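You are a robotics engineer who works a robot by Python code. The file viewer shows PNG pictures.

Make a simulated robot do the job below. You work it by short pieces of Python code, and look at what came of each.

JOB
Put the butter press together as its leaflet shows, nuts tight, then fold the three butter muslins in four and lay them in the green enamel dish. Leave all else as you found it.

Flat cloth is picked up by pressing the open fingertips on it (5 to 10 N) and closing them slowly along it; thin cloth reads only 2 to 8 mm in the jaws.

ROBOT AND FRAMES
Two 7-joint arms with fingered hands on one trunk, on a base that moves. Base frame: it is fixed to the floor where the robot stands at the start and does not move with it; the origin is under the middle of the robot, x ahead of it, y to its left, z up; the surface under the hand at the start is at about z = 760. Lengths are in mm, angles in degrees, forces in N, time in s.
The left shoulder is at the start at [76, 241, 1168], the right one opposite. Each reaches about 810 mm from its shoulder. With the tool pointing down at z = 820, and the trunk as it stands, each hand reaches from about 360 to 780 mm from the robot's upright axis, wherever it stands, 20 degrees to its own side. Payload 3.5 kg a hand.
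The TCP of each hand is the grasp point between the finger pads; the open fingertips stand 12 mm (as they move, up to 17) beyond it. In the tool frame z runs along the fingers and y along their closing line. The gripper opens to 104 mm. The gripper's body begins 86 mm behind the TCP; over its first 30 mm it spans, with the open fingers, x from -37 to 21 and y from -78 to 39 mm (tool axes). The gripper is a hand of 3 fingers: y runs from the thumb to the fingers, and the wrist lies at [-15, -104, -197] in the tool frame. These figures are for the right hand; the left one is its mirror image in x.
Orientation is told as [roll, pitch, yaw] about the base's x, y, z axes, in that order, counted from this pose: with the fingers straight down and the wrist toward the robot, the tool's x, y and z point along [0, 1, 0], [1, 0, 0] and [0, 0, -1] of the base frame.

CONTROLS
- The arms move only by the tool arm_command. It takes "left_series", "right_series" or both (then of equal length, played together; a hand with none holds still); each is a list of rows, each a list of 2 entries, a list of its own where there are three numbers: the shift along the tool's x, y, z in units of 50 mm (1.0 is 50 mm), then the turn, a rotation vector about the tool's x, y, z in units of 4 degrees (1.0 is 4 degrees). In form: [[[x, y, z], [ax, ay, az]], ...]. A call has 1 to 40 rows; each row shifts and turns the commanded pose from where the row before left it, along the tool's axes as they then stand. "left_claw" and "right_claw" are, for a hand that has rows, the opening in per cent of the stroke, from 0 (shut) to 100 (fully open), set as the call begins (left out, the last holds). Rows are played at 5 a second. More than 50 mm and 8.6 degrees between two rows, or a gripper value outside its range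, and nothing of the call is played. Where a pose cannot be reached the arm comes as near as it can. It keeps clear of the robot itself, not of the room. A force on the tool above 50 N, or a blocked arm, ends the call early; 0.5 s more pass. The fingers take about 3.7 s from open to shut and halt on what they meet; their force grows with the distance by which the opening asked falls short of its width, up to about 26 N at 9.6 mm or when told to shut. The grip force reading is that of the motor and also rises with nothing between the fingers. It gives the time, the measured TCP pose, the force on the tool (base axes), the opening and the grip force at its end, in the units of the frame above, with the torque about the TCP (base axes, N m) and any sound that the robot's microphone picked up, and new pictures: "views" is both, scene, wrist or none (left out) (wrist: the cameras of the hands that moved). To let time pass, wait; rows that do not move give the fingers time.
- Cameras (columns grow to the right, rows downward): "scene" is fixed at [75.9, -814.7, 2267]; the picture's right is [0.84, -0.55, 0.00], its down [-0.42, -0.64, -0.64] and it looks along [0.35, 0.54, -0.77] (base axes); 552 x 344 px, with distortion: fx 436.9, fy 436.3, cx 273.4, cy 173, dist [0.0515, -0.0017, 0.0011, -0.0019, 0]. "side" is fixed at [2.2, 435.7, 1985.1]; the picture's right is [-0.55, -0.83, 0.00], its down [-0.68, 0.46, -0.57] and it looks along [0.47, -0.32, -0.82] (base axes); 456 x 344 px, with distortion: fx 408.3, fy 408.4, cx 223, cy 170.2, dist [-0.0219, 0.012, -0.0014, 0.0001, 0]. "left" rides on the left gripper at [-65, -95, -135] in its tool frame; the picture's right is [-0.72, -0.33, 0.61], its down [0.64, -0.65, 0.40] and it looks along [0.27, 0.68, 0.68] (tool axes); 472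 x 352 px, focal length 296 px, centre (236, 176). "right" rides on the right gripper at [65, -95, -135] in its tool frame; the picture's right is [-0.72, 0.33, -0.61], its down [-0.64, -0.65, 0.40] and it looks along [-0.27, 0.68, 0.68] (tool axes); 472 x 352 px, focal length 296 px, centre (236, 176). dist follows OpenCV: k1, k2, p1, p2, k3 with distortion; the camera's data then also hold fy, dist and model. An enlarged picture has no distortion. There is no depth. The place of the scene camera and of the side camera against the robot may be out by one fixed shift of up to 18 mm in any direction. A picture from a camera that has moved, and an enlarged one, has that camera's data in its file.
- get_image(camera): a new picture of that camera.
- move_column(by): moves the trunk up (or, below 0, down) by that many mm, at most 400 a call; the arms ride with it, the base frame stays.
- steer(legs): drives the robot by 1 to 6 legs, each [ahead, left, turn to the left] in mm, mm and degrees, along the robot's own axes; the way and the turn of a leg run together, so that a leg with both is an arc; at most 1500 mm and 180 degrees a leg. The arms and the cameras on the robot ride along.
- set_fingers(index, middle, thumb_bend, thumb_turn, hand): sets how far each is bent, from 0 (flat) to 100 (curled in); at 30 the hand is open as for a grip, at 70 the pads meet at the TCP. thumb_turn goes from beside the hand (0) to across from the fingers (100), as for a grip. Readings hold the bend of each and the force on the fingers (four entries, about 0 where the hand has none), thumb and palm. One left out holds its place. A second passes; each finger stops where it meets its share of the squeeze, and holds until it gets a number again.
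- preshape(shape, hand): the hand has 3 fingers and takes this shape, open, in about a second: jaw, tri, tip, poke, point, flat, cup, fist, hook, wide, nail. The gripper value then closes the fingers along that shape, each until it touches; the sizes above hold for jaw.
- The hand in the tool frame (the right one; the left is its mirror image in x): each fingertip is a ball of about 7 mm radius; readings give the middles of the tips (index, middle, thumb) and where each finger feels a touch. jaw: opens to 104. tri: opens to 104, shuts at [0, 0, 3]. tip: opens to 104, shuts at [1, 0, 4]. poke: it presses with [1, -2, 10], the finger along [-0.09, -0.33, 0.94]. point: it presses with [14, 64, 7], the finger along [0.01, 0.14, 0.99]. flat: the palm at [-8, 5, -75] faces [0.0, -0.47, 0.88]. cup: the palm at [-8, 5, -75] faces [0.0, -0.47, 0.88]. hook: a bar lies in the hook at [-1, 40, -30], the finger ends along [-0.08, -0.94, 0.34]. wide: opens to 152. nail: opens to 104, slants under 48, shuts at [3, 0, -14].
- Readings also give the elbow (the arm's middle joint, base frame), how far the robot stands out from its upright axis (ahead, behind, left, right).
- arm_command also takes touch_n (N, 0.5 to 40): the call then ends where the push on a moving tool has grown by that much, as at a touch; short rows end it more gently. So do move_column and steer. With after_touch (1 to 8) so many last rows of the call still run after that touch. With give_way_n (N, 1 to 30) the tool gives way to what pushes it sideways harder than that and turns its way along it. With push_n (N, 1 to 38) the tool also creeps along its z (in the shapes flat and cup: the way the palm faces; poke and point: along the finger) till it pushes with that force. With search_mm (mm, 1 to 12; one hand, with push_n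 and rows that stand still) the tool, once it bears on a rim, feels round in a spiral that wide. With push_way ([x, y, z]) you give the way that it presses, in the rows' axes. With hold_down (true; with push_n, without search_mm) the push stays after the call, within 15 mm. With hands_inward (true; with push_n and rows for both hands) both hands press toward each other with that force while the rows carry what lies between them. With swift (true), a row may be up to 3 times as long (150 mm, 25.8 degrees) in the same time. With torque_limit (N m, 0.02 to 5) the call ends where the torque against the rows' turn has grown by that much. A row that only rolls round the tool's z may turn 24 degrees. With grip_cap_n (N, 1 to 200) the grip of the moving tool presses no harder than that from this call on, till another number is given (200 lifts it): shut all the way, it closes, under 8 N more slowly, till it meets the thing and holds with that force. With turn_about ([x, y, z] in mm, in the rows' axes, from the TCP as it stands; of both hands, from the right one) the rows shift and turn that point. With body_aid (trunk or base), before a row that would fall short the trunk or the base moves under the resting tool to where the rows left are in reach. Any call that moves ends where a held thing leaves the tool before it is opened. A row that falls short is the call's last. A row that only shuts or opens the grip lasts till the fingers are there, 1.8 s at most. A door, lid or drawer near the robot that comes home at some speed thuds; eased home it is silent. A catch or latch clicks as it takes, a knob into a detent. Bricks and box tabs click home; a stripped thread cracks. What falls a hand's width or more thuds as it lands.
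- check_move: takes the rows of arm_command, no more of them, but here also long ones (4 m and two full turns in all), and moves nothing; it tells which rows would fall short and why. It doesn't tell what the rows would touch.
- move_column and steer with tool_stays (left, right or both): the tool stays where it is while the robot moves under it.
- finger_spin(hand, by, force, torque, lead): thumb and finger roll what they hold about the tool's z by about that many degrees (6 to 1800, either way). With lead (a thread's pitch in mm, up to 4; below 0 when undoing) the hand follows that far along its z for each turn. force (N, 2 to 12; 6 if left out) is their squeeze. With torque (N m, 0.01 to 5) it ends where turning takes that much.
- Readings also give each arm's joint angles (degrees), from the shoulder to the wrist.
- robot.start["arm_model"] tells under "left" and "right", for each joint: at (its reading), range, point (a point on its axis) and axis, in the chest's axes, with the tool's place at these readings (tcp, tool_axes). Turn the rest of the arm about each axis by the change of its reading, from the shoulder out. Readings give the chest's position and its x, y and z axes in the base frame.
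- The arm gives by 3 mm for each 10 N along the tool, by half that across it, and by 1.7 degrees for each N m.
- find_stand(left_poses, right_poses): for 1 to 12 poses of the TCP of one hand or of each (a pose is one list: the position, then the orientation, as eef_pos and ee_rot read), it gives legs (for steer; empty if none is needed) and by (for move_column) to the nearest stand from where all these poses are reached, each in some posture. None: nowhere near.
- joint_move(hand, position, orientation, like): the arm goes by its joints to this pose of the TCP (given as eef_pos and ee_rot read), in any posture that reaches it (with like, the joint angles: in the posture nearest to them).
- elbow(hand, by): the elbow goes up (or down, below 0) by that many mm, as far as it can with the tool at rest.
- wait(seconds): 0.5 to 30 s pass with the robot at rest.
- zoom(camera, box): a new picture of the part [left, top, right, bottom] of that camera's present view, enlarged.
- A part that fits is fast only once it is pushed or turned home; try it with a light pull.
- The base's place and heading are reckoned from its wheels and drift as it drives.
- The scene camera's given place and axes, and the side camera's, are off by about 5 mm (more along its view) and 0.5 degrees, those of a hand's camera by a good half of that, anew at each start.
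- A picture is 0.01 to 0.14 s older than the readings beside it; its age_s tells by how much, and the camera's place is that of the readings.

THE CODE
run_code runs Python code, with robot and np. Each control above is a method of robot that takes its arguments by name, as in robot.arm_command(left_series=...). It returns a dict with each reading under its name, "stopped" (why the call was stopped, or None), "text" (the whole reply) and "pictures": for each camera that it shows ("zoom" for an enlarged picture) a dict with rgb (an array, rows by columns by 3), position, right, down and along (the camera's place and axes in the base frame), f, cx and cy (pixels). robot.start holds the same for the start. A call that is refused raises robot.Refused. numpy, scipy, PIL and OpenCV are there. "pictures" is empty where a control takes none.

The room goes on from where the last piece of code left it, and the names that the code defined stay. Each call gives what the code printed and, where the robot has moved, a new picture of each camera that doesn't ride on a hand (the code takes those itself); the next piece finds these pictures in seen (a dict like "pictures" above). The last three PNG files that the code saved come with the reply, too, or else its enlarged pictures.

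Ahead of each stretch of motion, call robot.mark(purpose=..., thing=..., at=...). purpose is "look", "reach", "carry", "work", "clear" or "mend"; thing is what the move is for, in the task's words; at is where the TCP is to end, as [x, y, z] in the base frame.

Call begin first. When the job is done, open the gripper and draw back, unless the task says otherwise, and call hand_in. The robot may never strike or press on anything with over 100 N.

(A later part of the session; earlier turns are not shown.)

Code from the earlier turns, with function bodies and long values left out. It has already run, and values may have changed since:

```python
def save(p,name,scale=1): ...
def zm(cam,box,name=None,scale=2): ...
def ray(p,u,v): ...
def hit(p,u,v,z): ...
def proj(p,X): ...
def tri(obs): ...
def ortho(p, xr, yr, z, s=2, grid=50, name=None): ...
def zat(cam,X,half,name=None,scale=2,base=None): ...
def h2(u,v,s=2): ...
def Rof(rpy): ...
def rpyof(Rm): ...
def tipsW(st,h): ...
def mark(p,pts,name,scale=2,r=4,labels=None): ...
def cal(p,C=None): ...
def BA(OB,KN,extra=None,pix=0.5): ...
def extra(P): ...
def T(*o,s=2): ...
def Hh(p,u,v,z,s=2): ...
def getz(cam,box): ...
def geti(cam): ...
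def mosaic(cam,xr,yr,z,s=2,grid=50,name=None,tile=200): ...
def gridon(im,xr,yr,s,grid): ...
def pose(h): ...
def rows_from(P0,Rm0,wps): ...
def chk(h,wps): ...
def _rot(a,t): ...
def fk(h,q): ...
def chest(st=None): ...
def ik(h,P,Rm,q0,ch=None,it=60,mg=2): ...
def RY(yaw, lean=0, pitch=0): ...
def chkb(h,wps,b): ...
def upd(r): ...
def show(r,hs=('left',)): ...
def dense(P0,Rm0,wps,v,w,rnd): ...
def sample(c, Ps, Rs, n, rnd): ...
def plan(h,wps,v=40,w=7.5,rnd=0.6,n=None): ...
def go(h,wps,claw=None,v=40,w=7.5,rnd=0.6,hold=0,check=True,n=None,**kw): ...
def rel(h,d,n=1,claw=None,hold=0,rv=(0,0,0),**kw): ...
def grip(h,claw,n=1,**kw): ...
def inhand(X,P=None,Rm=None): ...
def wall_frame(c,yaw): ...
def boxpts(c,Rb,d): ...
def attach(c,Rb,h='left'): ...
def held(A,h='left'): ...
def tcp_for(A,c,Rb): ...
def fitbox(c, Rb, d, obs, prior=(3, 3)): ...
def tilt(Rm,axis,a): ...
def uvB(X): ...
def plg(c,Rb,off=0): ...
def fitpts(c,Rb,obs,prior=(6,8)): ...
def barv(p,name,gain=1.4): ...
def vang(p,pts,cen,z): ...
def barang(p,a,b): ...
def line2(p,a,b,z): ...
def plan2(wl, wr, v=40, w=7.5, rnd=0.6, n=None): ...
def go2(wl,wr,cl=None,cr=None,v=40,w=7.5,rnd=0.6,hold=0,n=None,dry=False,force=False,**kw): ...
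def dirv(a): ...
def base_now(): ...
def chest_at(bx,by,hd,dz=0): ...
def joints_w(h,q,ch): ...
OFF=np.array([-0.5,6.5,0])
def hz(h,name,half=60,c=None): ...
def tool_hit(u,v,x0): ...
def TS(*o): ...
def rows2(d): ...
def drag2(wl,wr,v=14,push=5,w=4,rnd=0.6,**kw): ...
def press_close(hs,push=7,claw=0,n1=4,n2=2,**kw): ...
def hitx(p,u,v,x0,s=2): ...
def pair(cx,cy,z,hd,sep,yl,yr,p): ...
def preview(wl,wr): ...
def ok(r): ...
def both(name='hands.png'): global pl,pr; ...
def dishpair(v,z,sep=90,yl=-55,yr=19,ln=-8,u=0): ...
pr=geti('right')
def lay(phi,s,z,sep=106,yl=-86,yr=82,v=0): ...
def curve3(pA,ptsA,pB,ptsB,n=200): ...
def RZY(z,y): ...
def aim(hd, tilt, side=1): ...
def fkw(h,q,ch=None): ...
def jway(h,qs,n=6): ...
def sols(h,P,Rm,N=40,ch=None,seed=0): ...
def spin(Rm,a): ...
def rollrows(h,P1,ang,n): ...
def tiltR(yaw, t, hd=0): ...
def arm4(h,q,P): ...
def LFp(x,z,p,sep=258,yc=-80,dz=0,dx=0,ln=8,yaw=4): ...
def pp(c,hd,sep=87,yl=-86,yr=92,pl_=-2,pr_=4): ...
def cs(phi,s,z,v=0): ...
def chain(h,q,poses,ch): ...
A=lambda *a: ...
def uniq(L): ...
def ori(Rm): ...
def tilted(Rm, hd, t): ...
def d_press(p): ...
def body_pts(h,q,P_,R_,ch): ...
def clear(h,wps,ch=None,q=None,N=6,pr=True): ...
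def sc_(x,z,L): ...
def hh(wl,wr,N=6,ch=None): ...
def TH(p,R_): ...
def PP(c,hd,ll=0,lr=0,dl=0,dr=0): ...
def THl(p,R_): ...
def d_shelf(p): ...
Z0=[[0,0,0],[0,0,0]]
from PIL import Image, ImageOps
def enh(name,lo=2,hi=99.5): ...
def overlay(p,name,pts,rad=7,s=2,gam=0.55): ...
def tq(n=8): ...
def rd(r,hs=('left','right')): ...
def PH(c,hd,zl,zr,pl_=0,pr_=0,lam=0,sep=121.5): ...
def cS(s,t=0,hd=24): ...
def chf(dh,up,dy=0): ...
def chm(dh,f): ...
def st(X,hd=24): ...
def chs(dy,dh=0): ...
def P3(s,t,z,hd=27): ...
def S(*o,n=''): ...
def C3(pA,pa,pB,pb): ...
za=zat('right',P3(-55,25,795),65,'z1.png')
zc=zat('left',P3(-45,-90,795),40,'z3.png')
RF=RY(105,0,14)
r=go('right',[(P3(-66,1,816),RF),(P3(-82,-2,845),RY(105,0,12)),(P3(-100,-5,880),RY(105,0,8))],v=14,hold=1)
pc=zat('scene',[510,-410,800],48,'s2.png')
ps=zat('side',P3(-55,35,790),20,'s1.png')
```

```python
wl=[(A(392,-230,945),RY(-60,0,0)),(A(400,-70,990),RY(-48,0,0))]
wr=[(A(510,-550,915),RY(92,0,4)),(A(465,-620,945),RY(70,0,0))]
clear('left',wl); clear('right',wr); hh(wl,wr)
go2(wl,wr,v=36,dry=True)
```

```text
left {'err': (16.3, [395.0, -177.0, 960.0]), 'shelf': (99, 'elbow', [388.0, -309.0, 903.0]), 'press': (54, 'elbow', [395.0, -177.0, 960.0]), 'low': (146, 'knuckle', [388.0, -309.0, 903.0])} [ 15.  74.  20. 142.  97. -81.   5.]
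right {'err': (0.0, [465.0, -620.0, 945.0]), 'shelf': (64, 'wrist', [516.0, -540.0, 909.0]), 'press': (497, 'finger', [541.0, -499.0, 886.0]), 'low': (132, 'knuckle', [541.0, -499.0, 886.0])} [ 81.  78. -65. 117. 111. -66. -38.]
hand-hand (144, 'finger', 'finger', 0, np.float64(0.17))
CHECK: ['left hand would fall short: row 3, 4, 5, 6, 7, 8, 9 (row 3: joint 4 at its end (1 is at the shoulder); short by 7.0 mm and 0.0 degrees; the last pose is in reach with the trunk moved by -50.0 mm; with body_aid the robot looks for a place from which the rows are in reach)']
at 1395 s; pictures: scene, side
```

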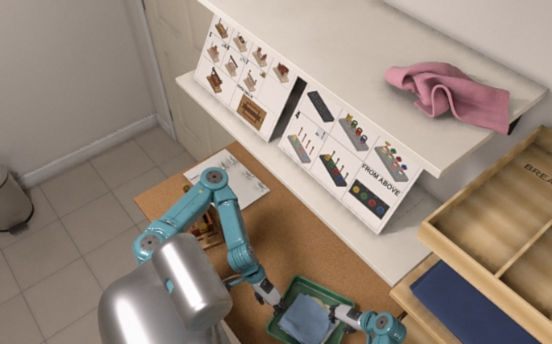

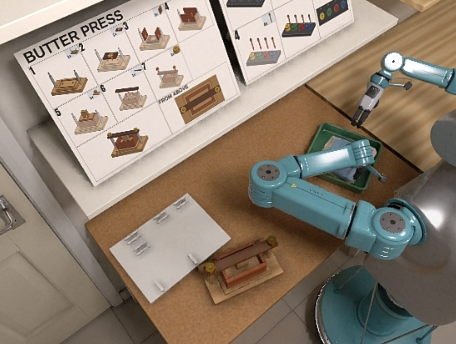

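```python
wl=[(A(440,-225,915),RY(-72,0,0)),(A(478,-95,925),RY(-78,0,0))]
clear('left',wl); clear('right',wr); hh(wl,wr)
go2(wl,wr,v=34,dry=True)
```

```text
left {'err': (0.0, [478.0, -95.0, 925.0]), 'shelf': (47, 'wrist', [478.0, -95.0, 925.0]), 'press': (126, 'thumb', [478.0, -95.0, 925.0]), 'low': (141, 'knuckle', [396.0, -308.0, 898.0])} [104.  75. -95. 120. 111. -57. -38.]
right {'err': (0.0, [465.0, -620.0, 945.0]), 'shelf': (64, 'wrist', [516.0, -540.0, 909.0]), 'press': (497, 'finger', [541.0, -499.0, 886.0]), 'low': (132, 'knuckle', [541.0, -499.0, 886.0])} [ 81.  78. -65. 117. 111. -66. -38.]
hand-hand (139, 'finger', 'finger', 0, np.float64(0.17))
ok 10 rows
at 1395 s; pictures: scene, side
```

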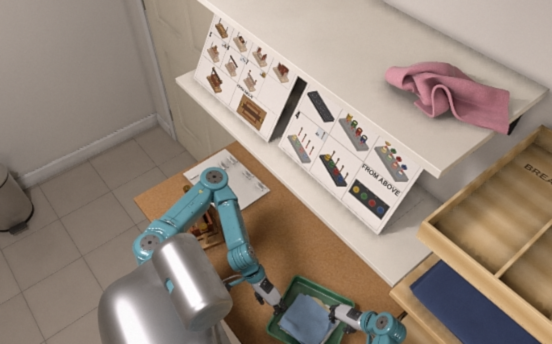

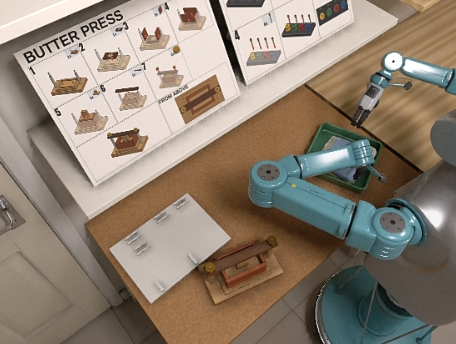

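```python
robot.mark(purpose='clear',thing='blue butter muslin',at=[478,-95,925])
r=go2(wl,wr,cl=100,cr=100,v=32,hold=3)
ps=zat('side',[510,-405,790],45,'s1.png'); ps['cam']='side'
pc=zat('scene',[505,-410,790],48,'s2.png'); pc['cam']='scene'
pp_=zat('side',[365,145,840],55,'s3.png')
```

```text
t 1397.8 stopped: None
left pos [477.6, -94.9, 925.1] rot [0.3, 0.0, -77.9] F [-0.1, -0.6, -0.2] T [0.09, -0.04, 0.01] gap 101.3 gf 0.0 tips [[-6.2, 58.7, 2.6], [10.5, 59.5, 4.2], [-0.2, -59.0, 1.9]] ff [0.0, 0.1, 0.0, 0.0, 0.1, 0.0] q [101.7, 75.2, -92.2, 120.0, 110.7, -57.4, -37.7]
right pos [465.3, -620.8, 944.7] rot [-0.2, 0.0, 70.2] F [0.5, 0.3, 0.1] T [-0.02, 0.06, 0.03] gap 97.6 gf 0.1 tips [[7.0, 59.4, 2.4], [-10.7, 59.5, 4.4], [-0.4, -59.3, 1.7]] ff [0.1, 0.0, 0.0, 0.0, 0.0, 0.0] q [78.5, 77.9, -62.2, 116.5, 110.3, -66.9, -38.3]
left_mean force: [-0.27, -0.25, -0.5] | right_mean force: [0.46, 0.35, -0.09] | left joints allow a turn about the tool's z of: [170.0, -70.0] | right joints allow a turn about the tool's z of: [170.0, -160.0]
elbows [258.0, 194.0, 1130.0] [201.0, -860.0, 1108.0]
at 1400 s; pictures: scene, side, s1.png, s2.png, s3.png
```

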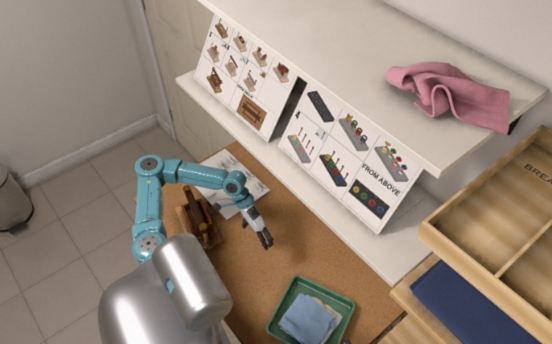

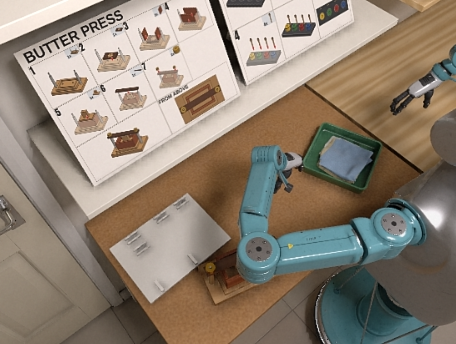

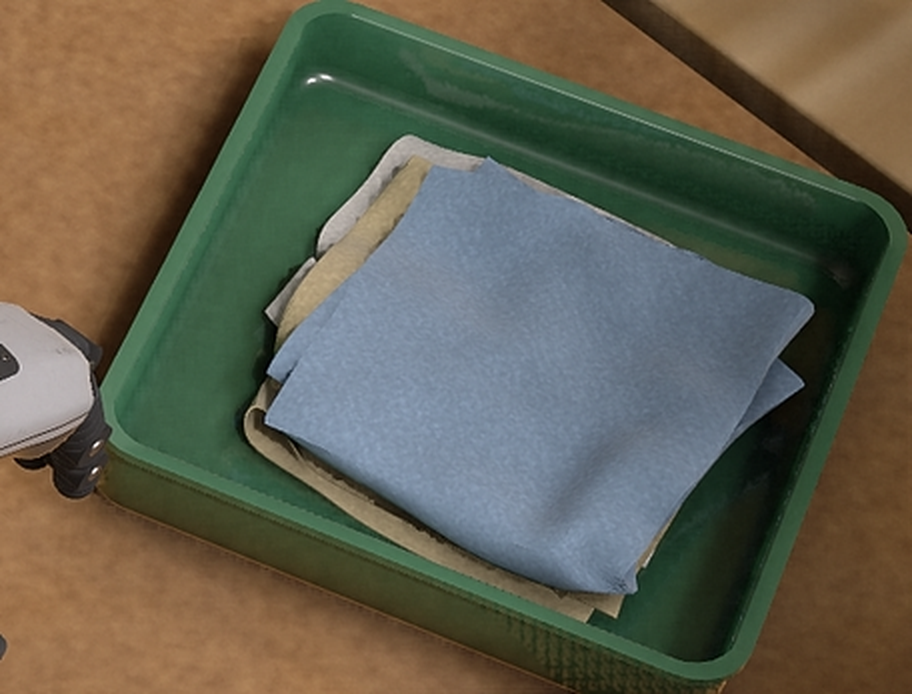

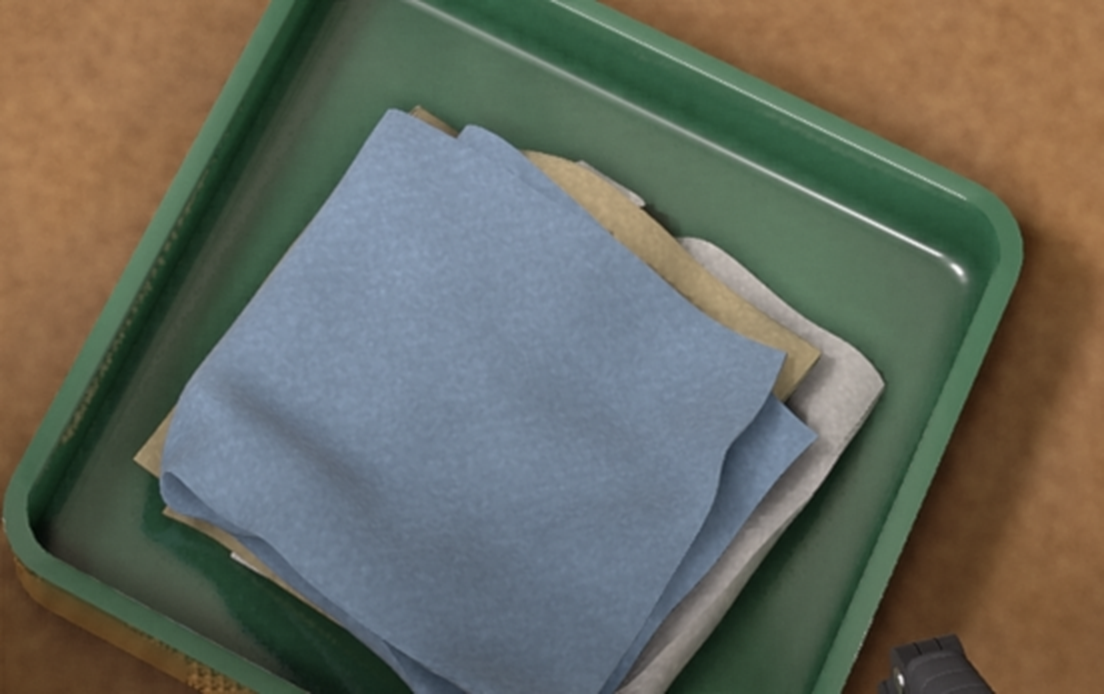

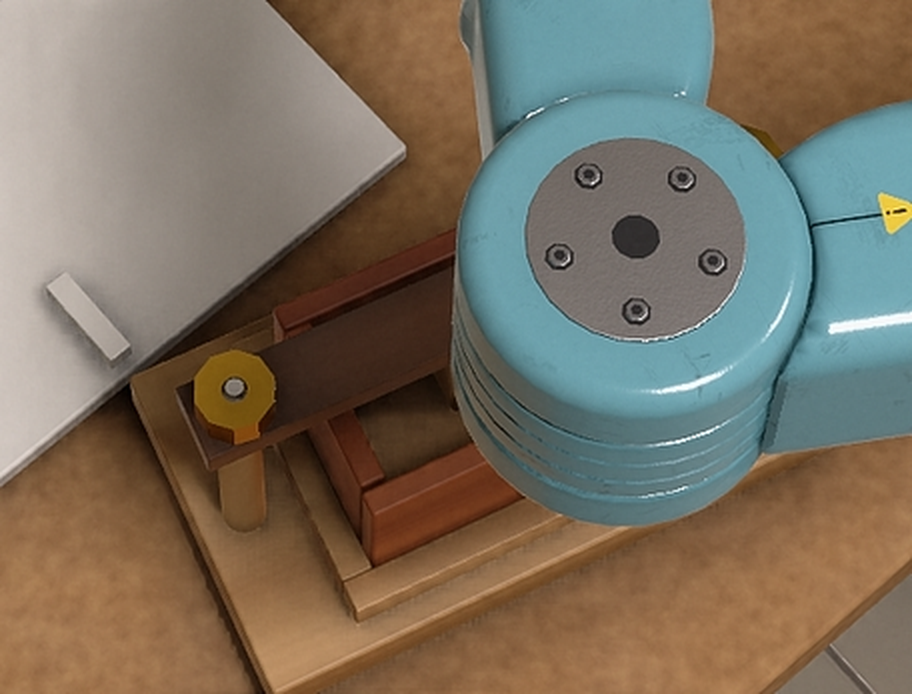

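```python
a=S((pc,786,352),(ps,432,166),n='TR'); b_=S((pc,818,436),(ps,487,156),n='BR'); print('TR-BR',np.linalg.norm(a-b_))
n1=S((pc,392,109),(ps,266,422),n='far nose'); n2=S((pc,165,478),(ps,636,590),n='near nose')
tr=Hh(ps,813,303,798)+OFF; tl=Hh(ps,804,385,789)+OFF; print('tube ends',st(tr,27),st(tl,27),np.linalg.norm(tr-tl))
print('sides',np.linalg.norm(n1-n2),np.linalg.norm(n1-a),np.linalg.norm(n2-tr),np.linalg.norm(a-tr))
pp_['cam']='side'; print('nut2',Hh(pp_,234,387,905))
rows=[]
for cam in ('scene','side'):
    s0=np.asarray(robot.start['pictures'][cam]['rgb']); s1=np.asarray(robot.get_image(camera=cam)['pictures'][cam]['rgb'])
    im=np.hstack([s0,s1]); Image.fromarray(im.astype('uint8')).resize((int(im.shape[1]*1.7),int(im.shape[0]*1.7)),Image.LANCZOS).save(f'cmp_{cam}.png')
pq=zat('scene',[365,145,840],40,'s3.png')
```

```text
TR st [-63.9  51.6 790.3] res [0. 0.]
BR st [-82.4  35.5 785.5] res [0.4 0.4]
TR-BR 25.00959815750745
far nose st [ 73.4  62.2 788. ] res [0.3 0.3]
near nose st [ 78.7 -74.4 790.5] res [1.9 1.9]
tube ends [-64.1 -90.8 798. ] [-34.7 -99.6 789. ] 31.917518552074746
sides 136.67077229605462 137.68845267487032 143.9356539373999 142.62708806747398
nut2 [380.1 240.2 905. ]
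at 1404 s; pictures: cmp_scene.png, cmp_side.png, s3.png
```

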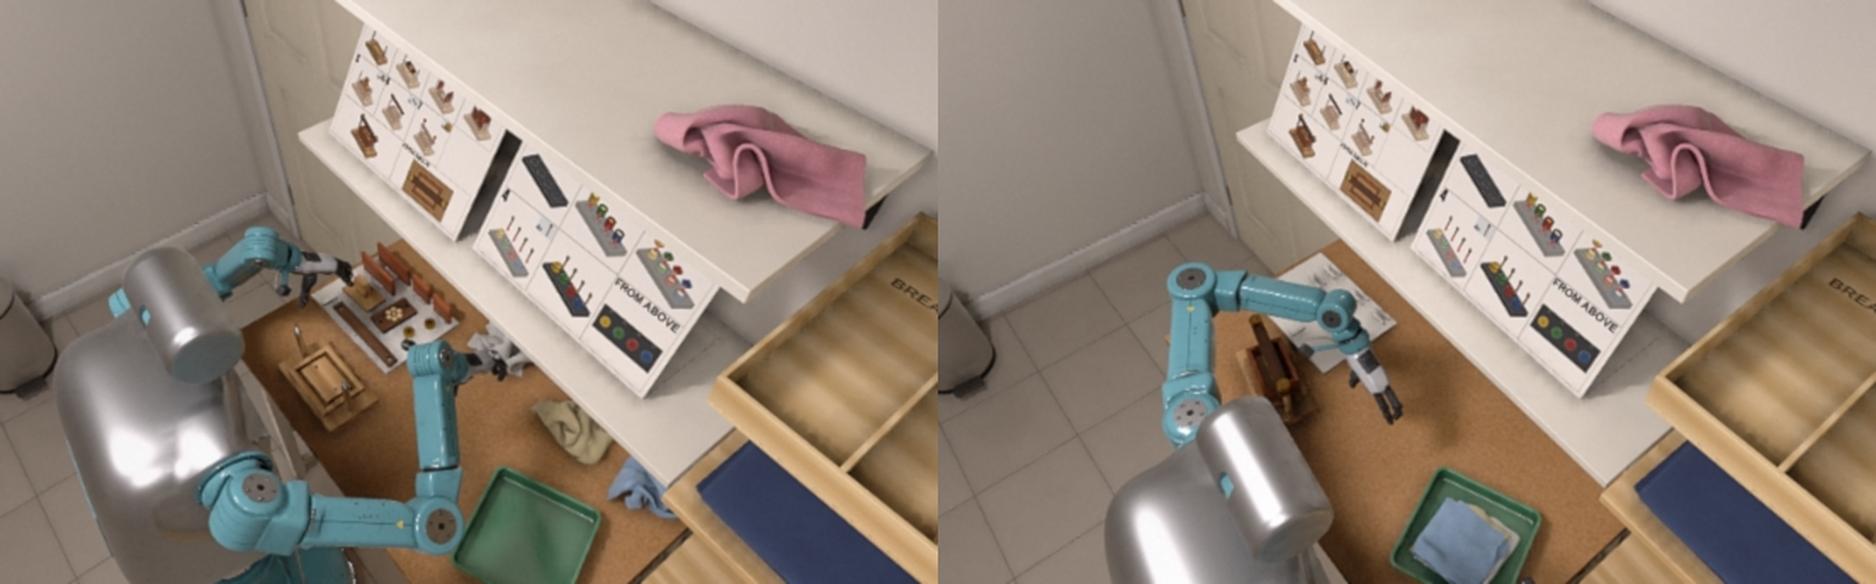

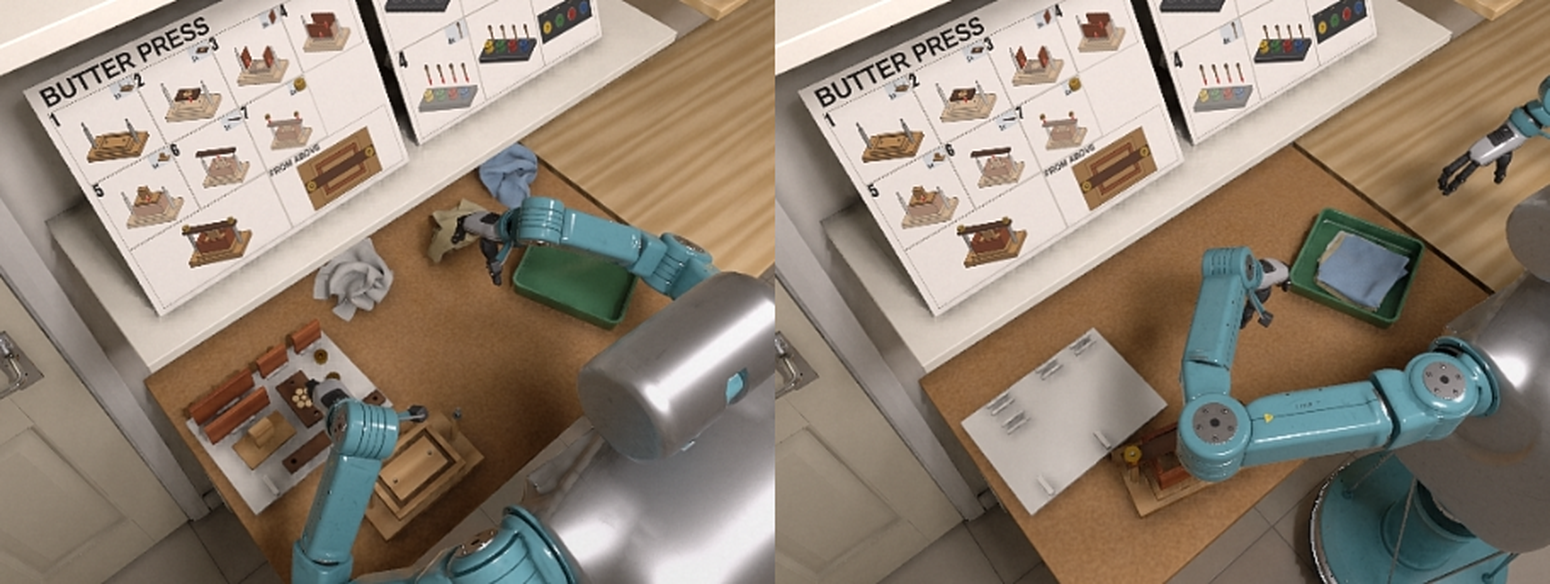

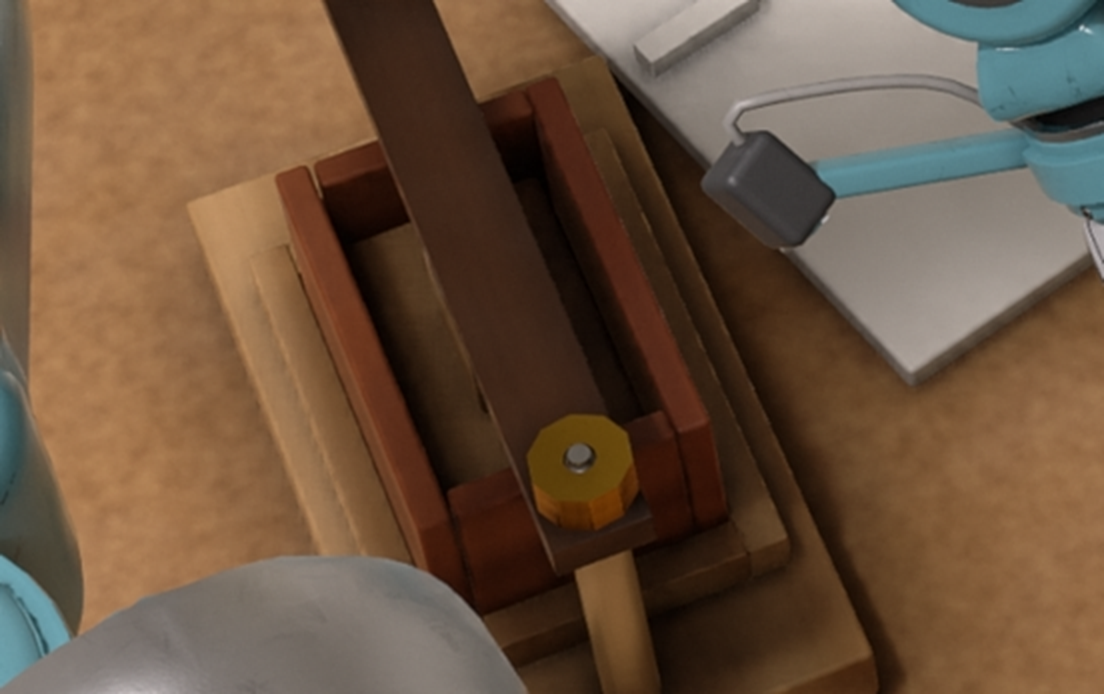

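Request:
hand_in()

```text
Handed in.
```

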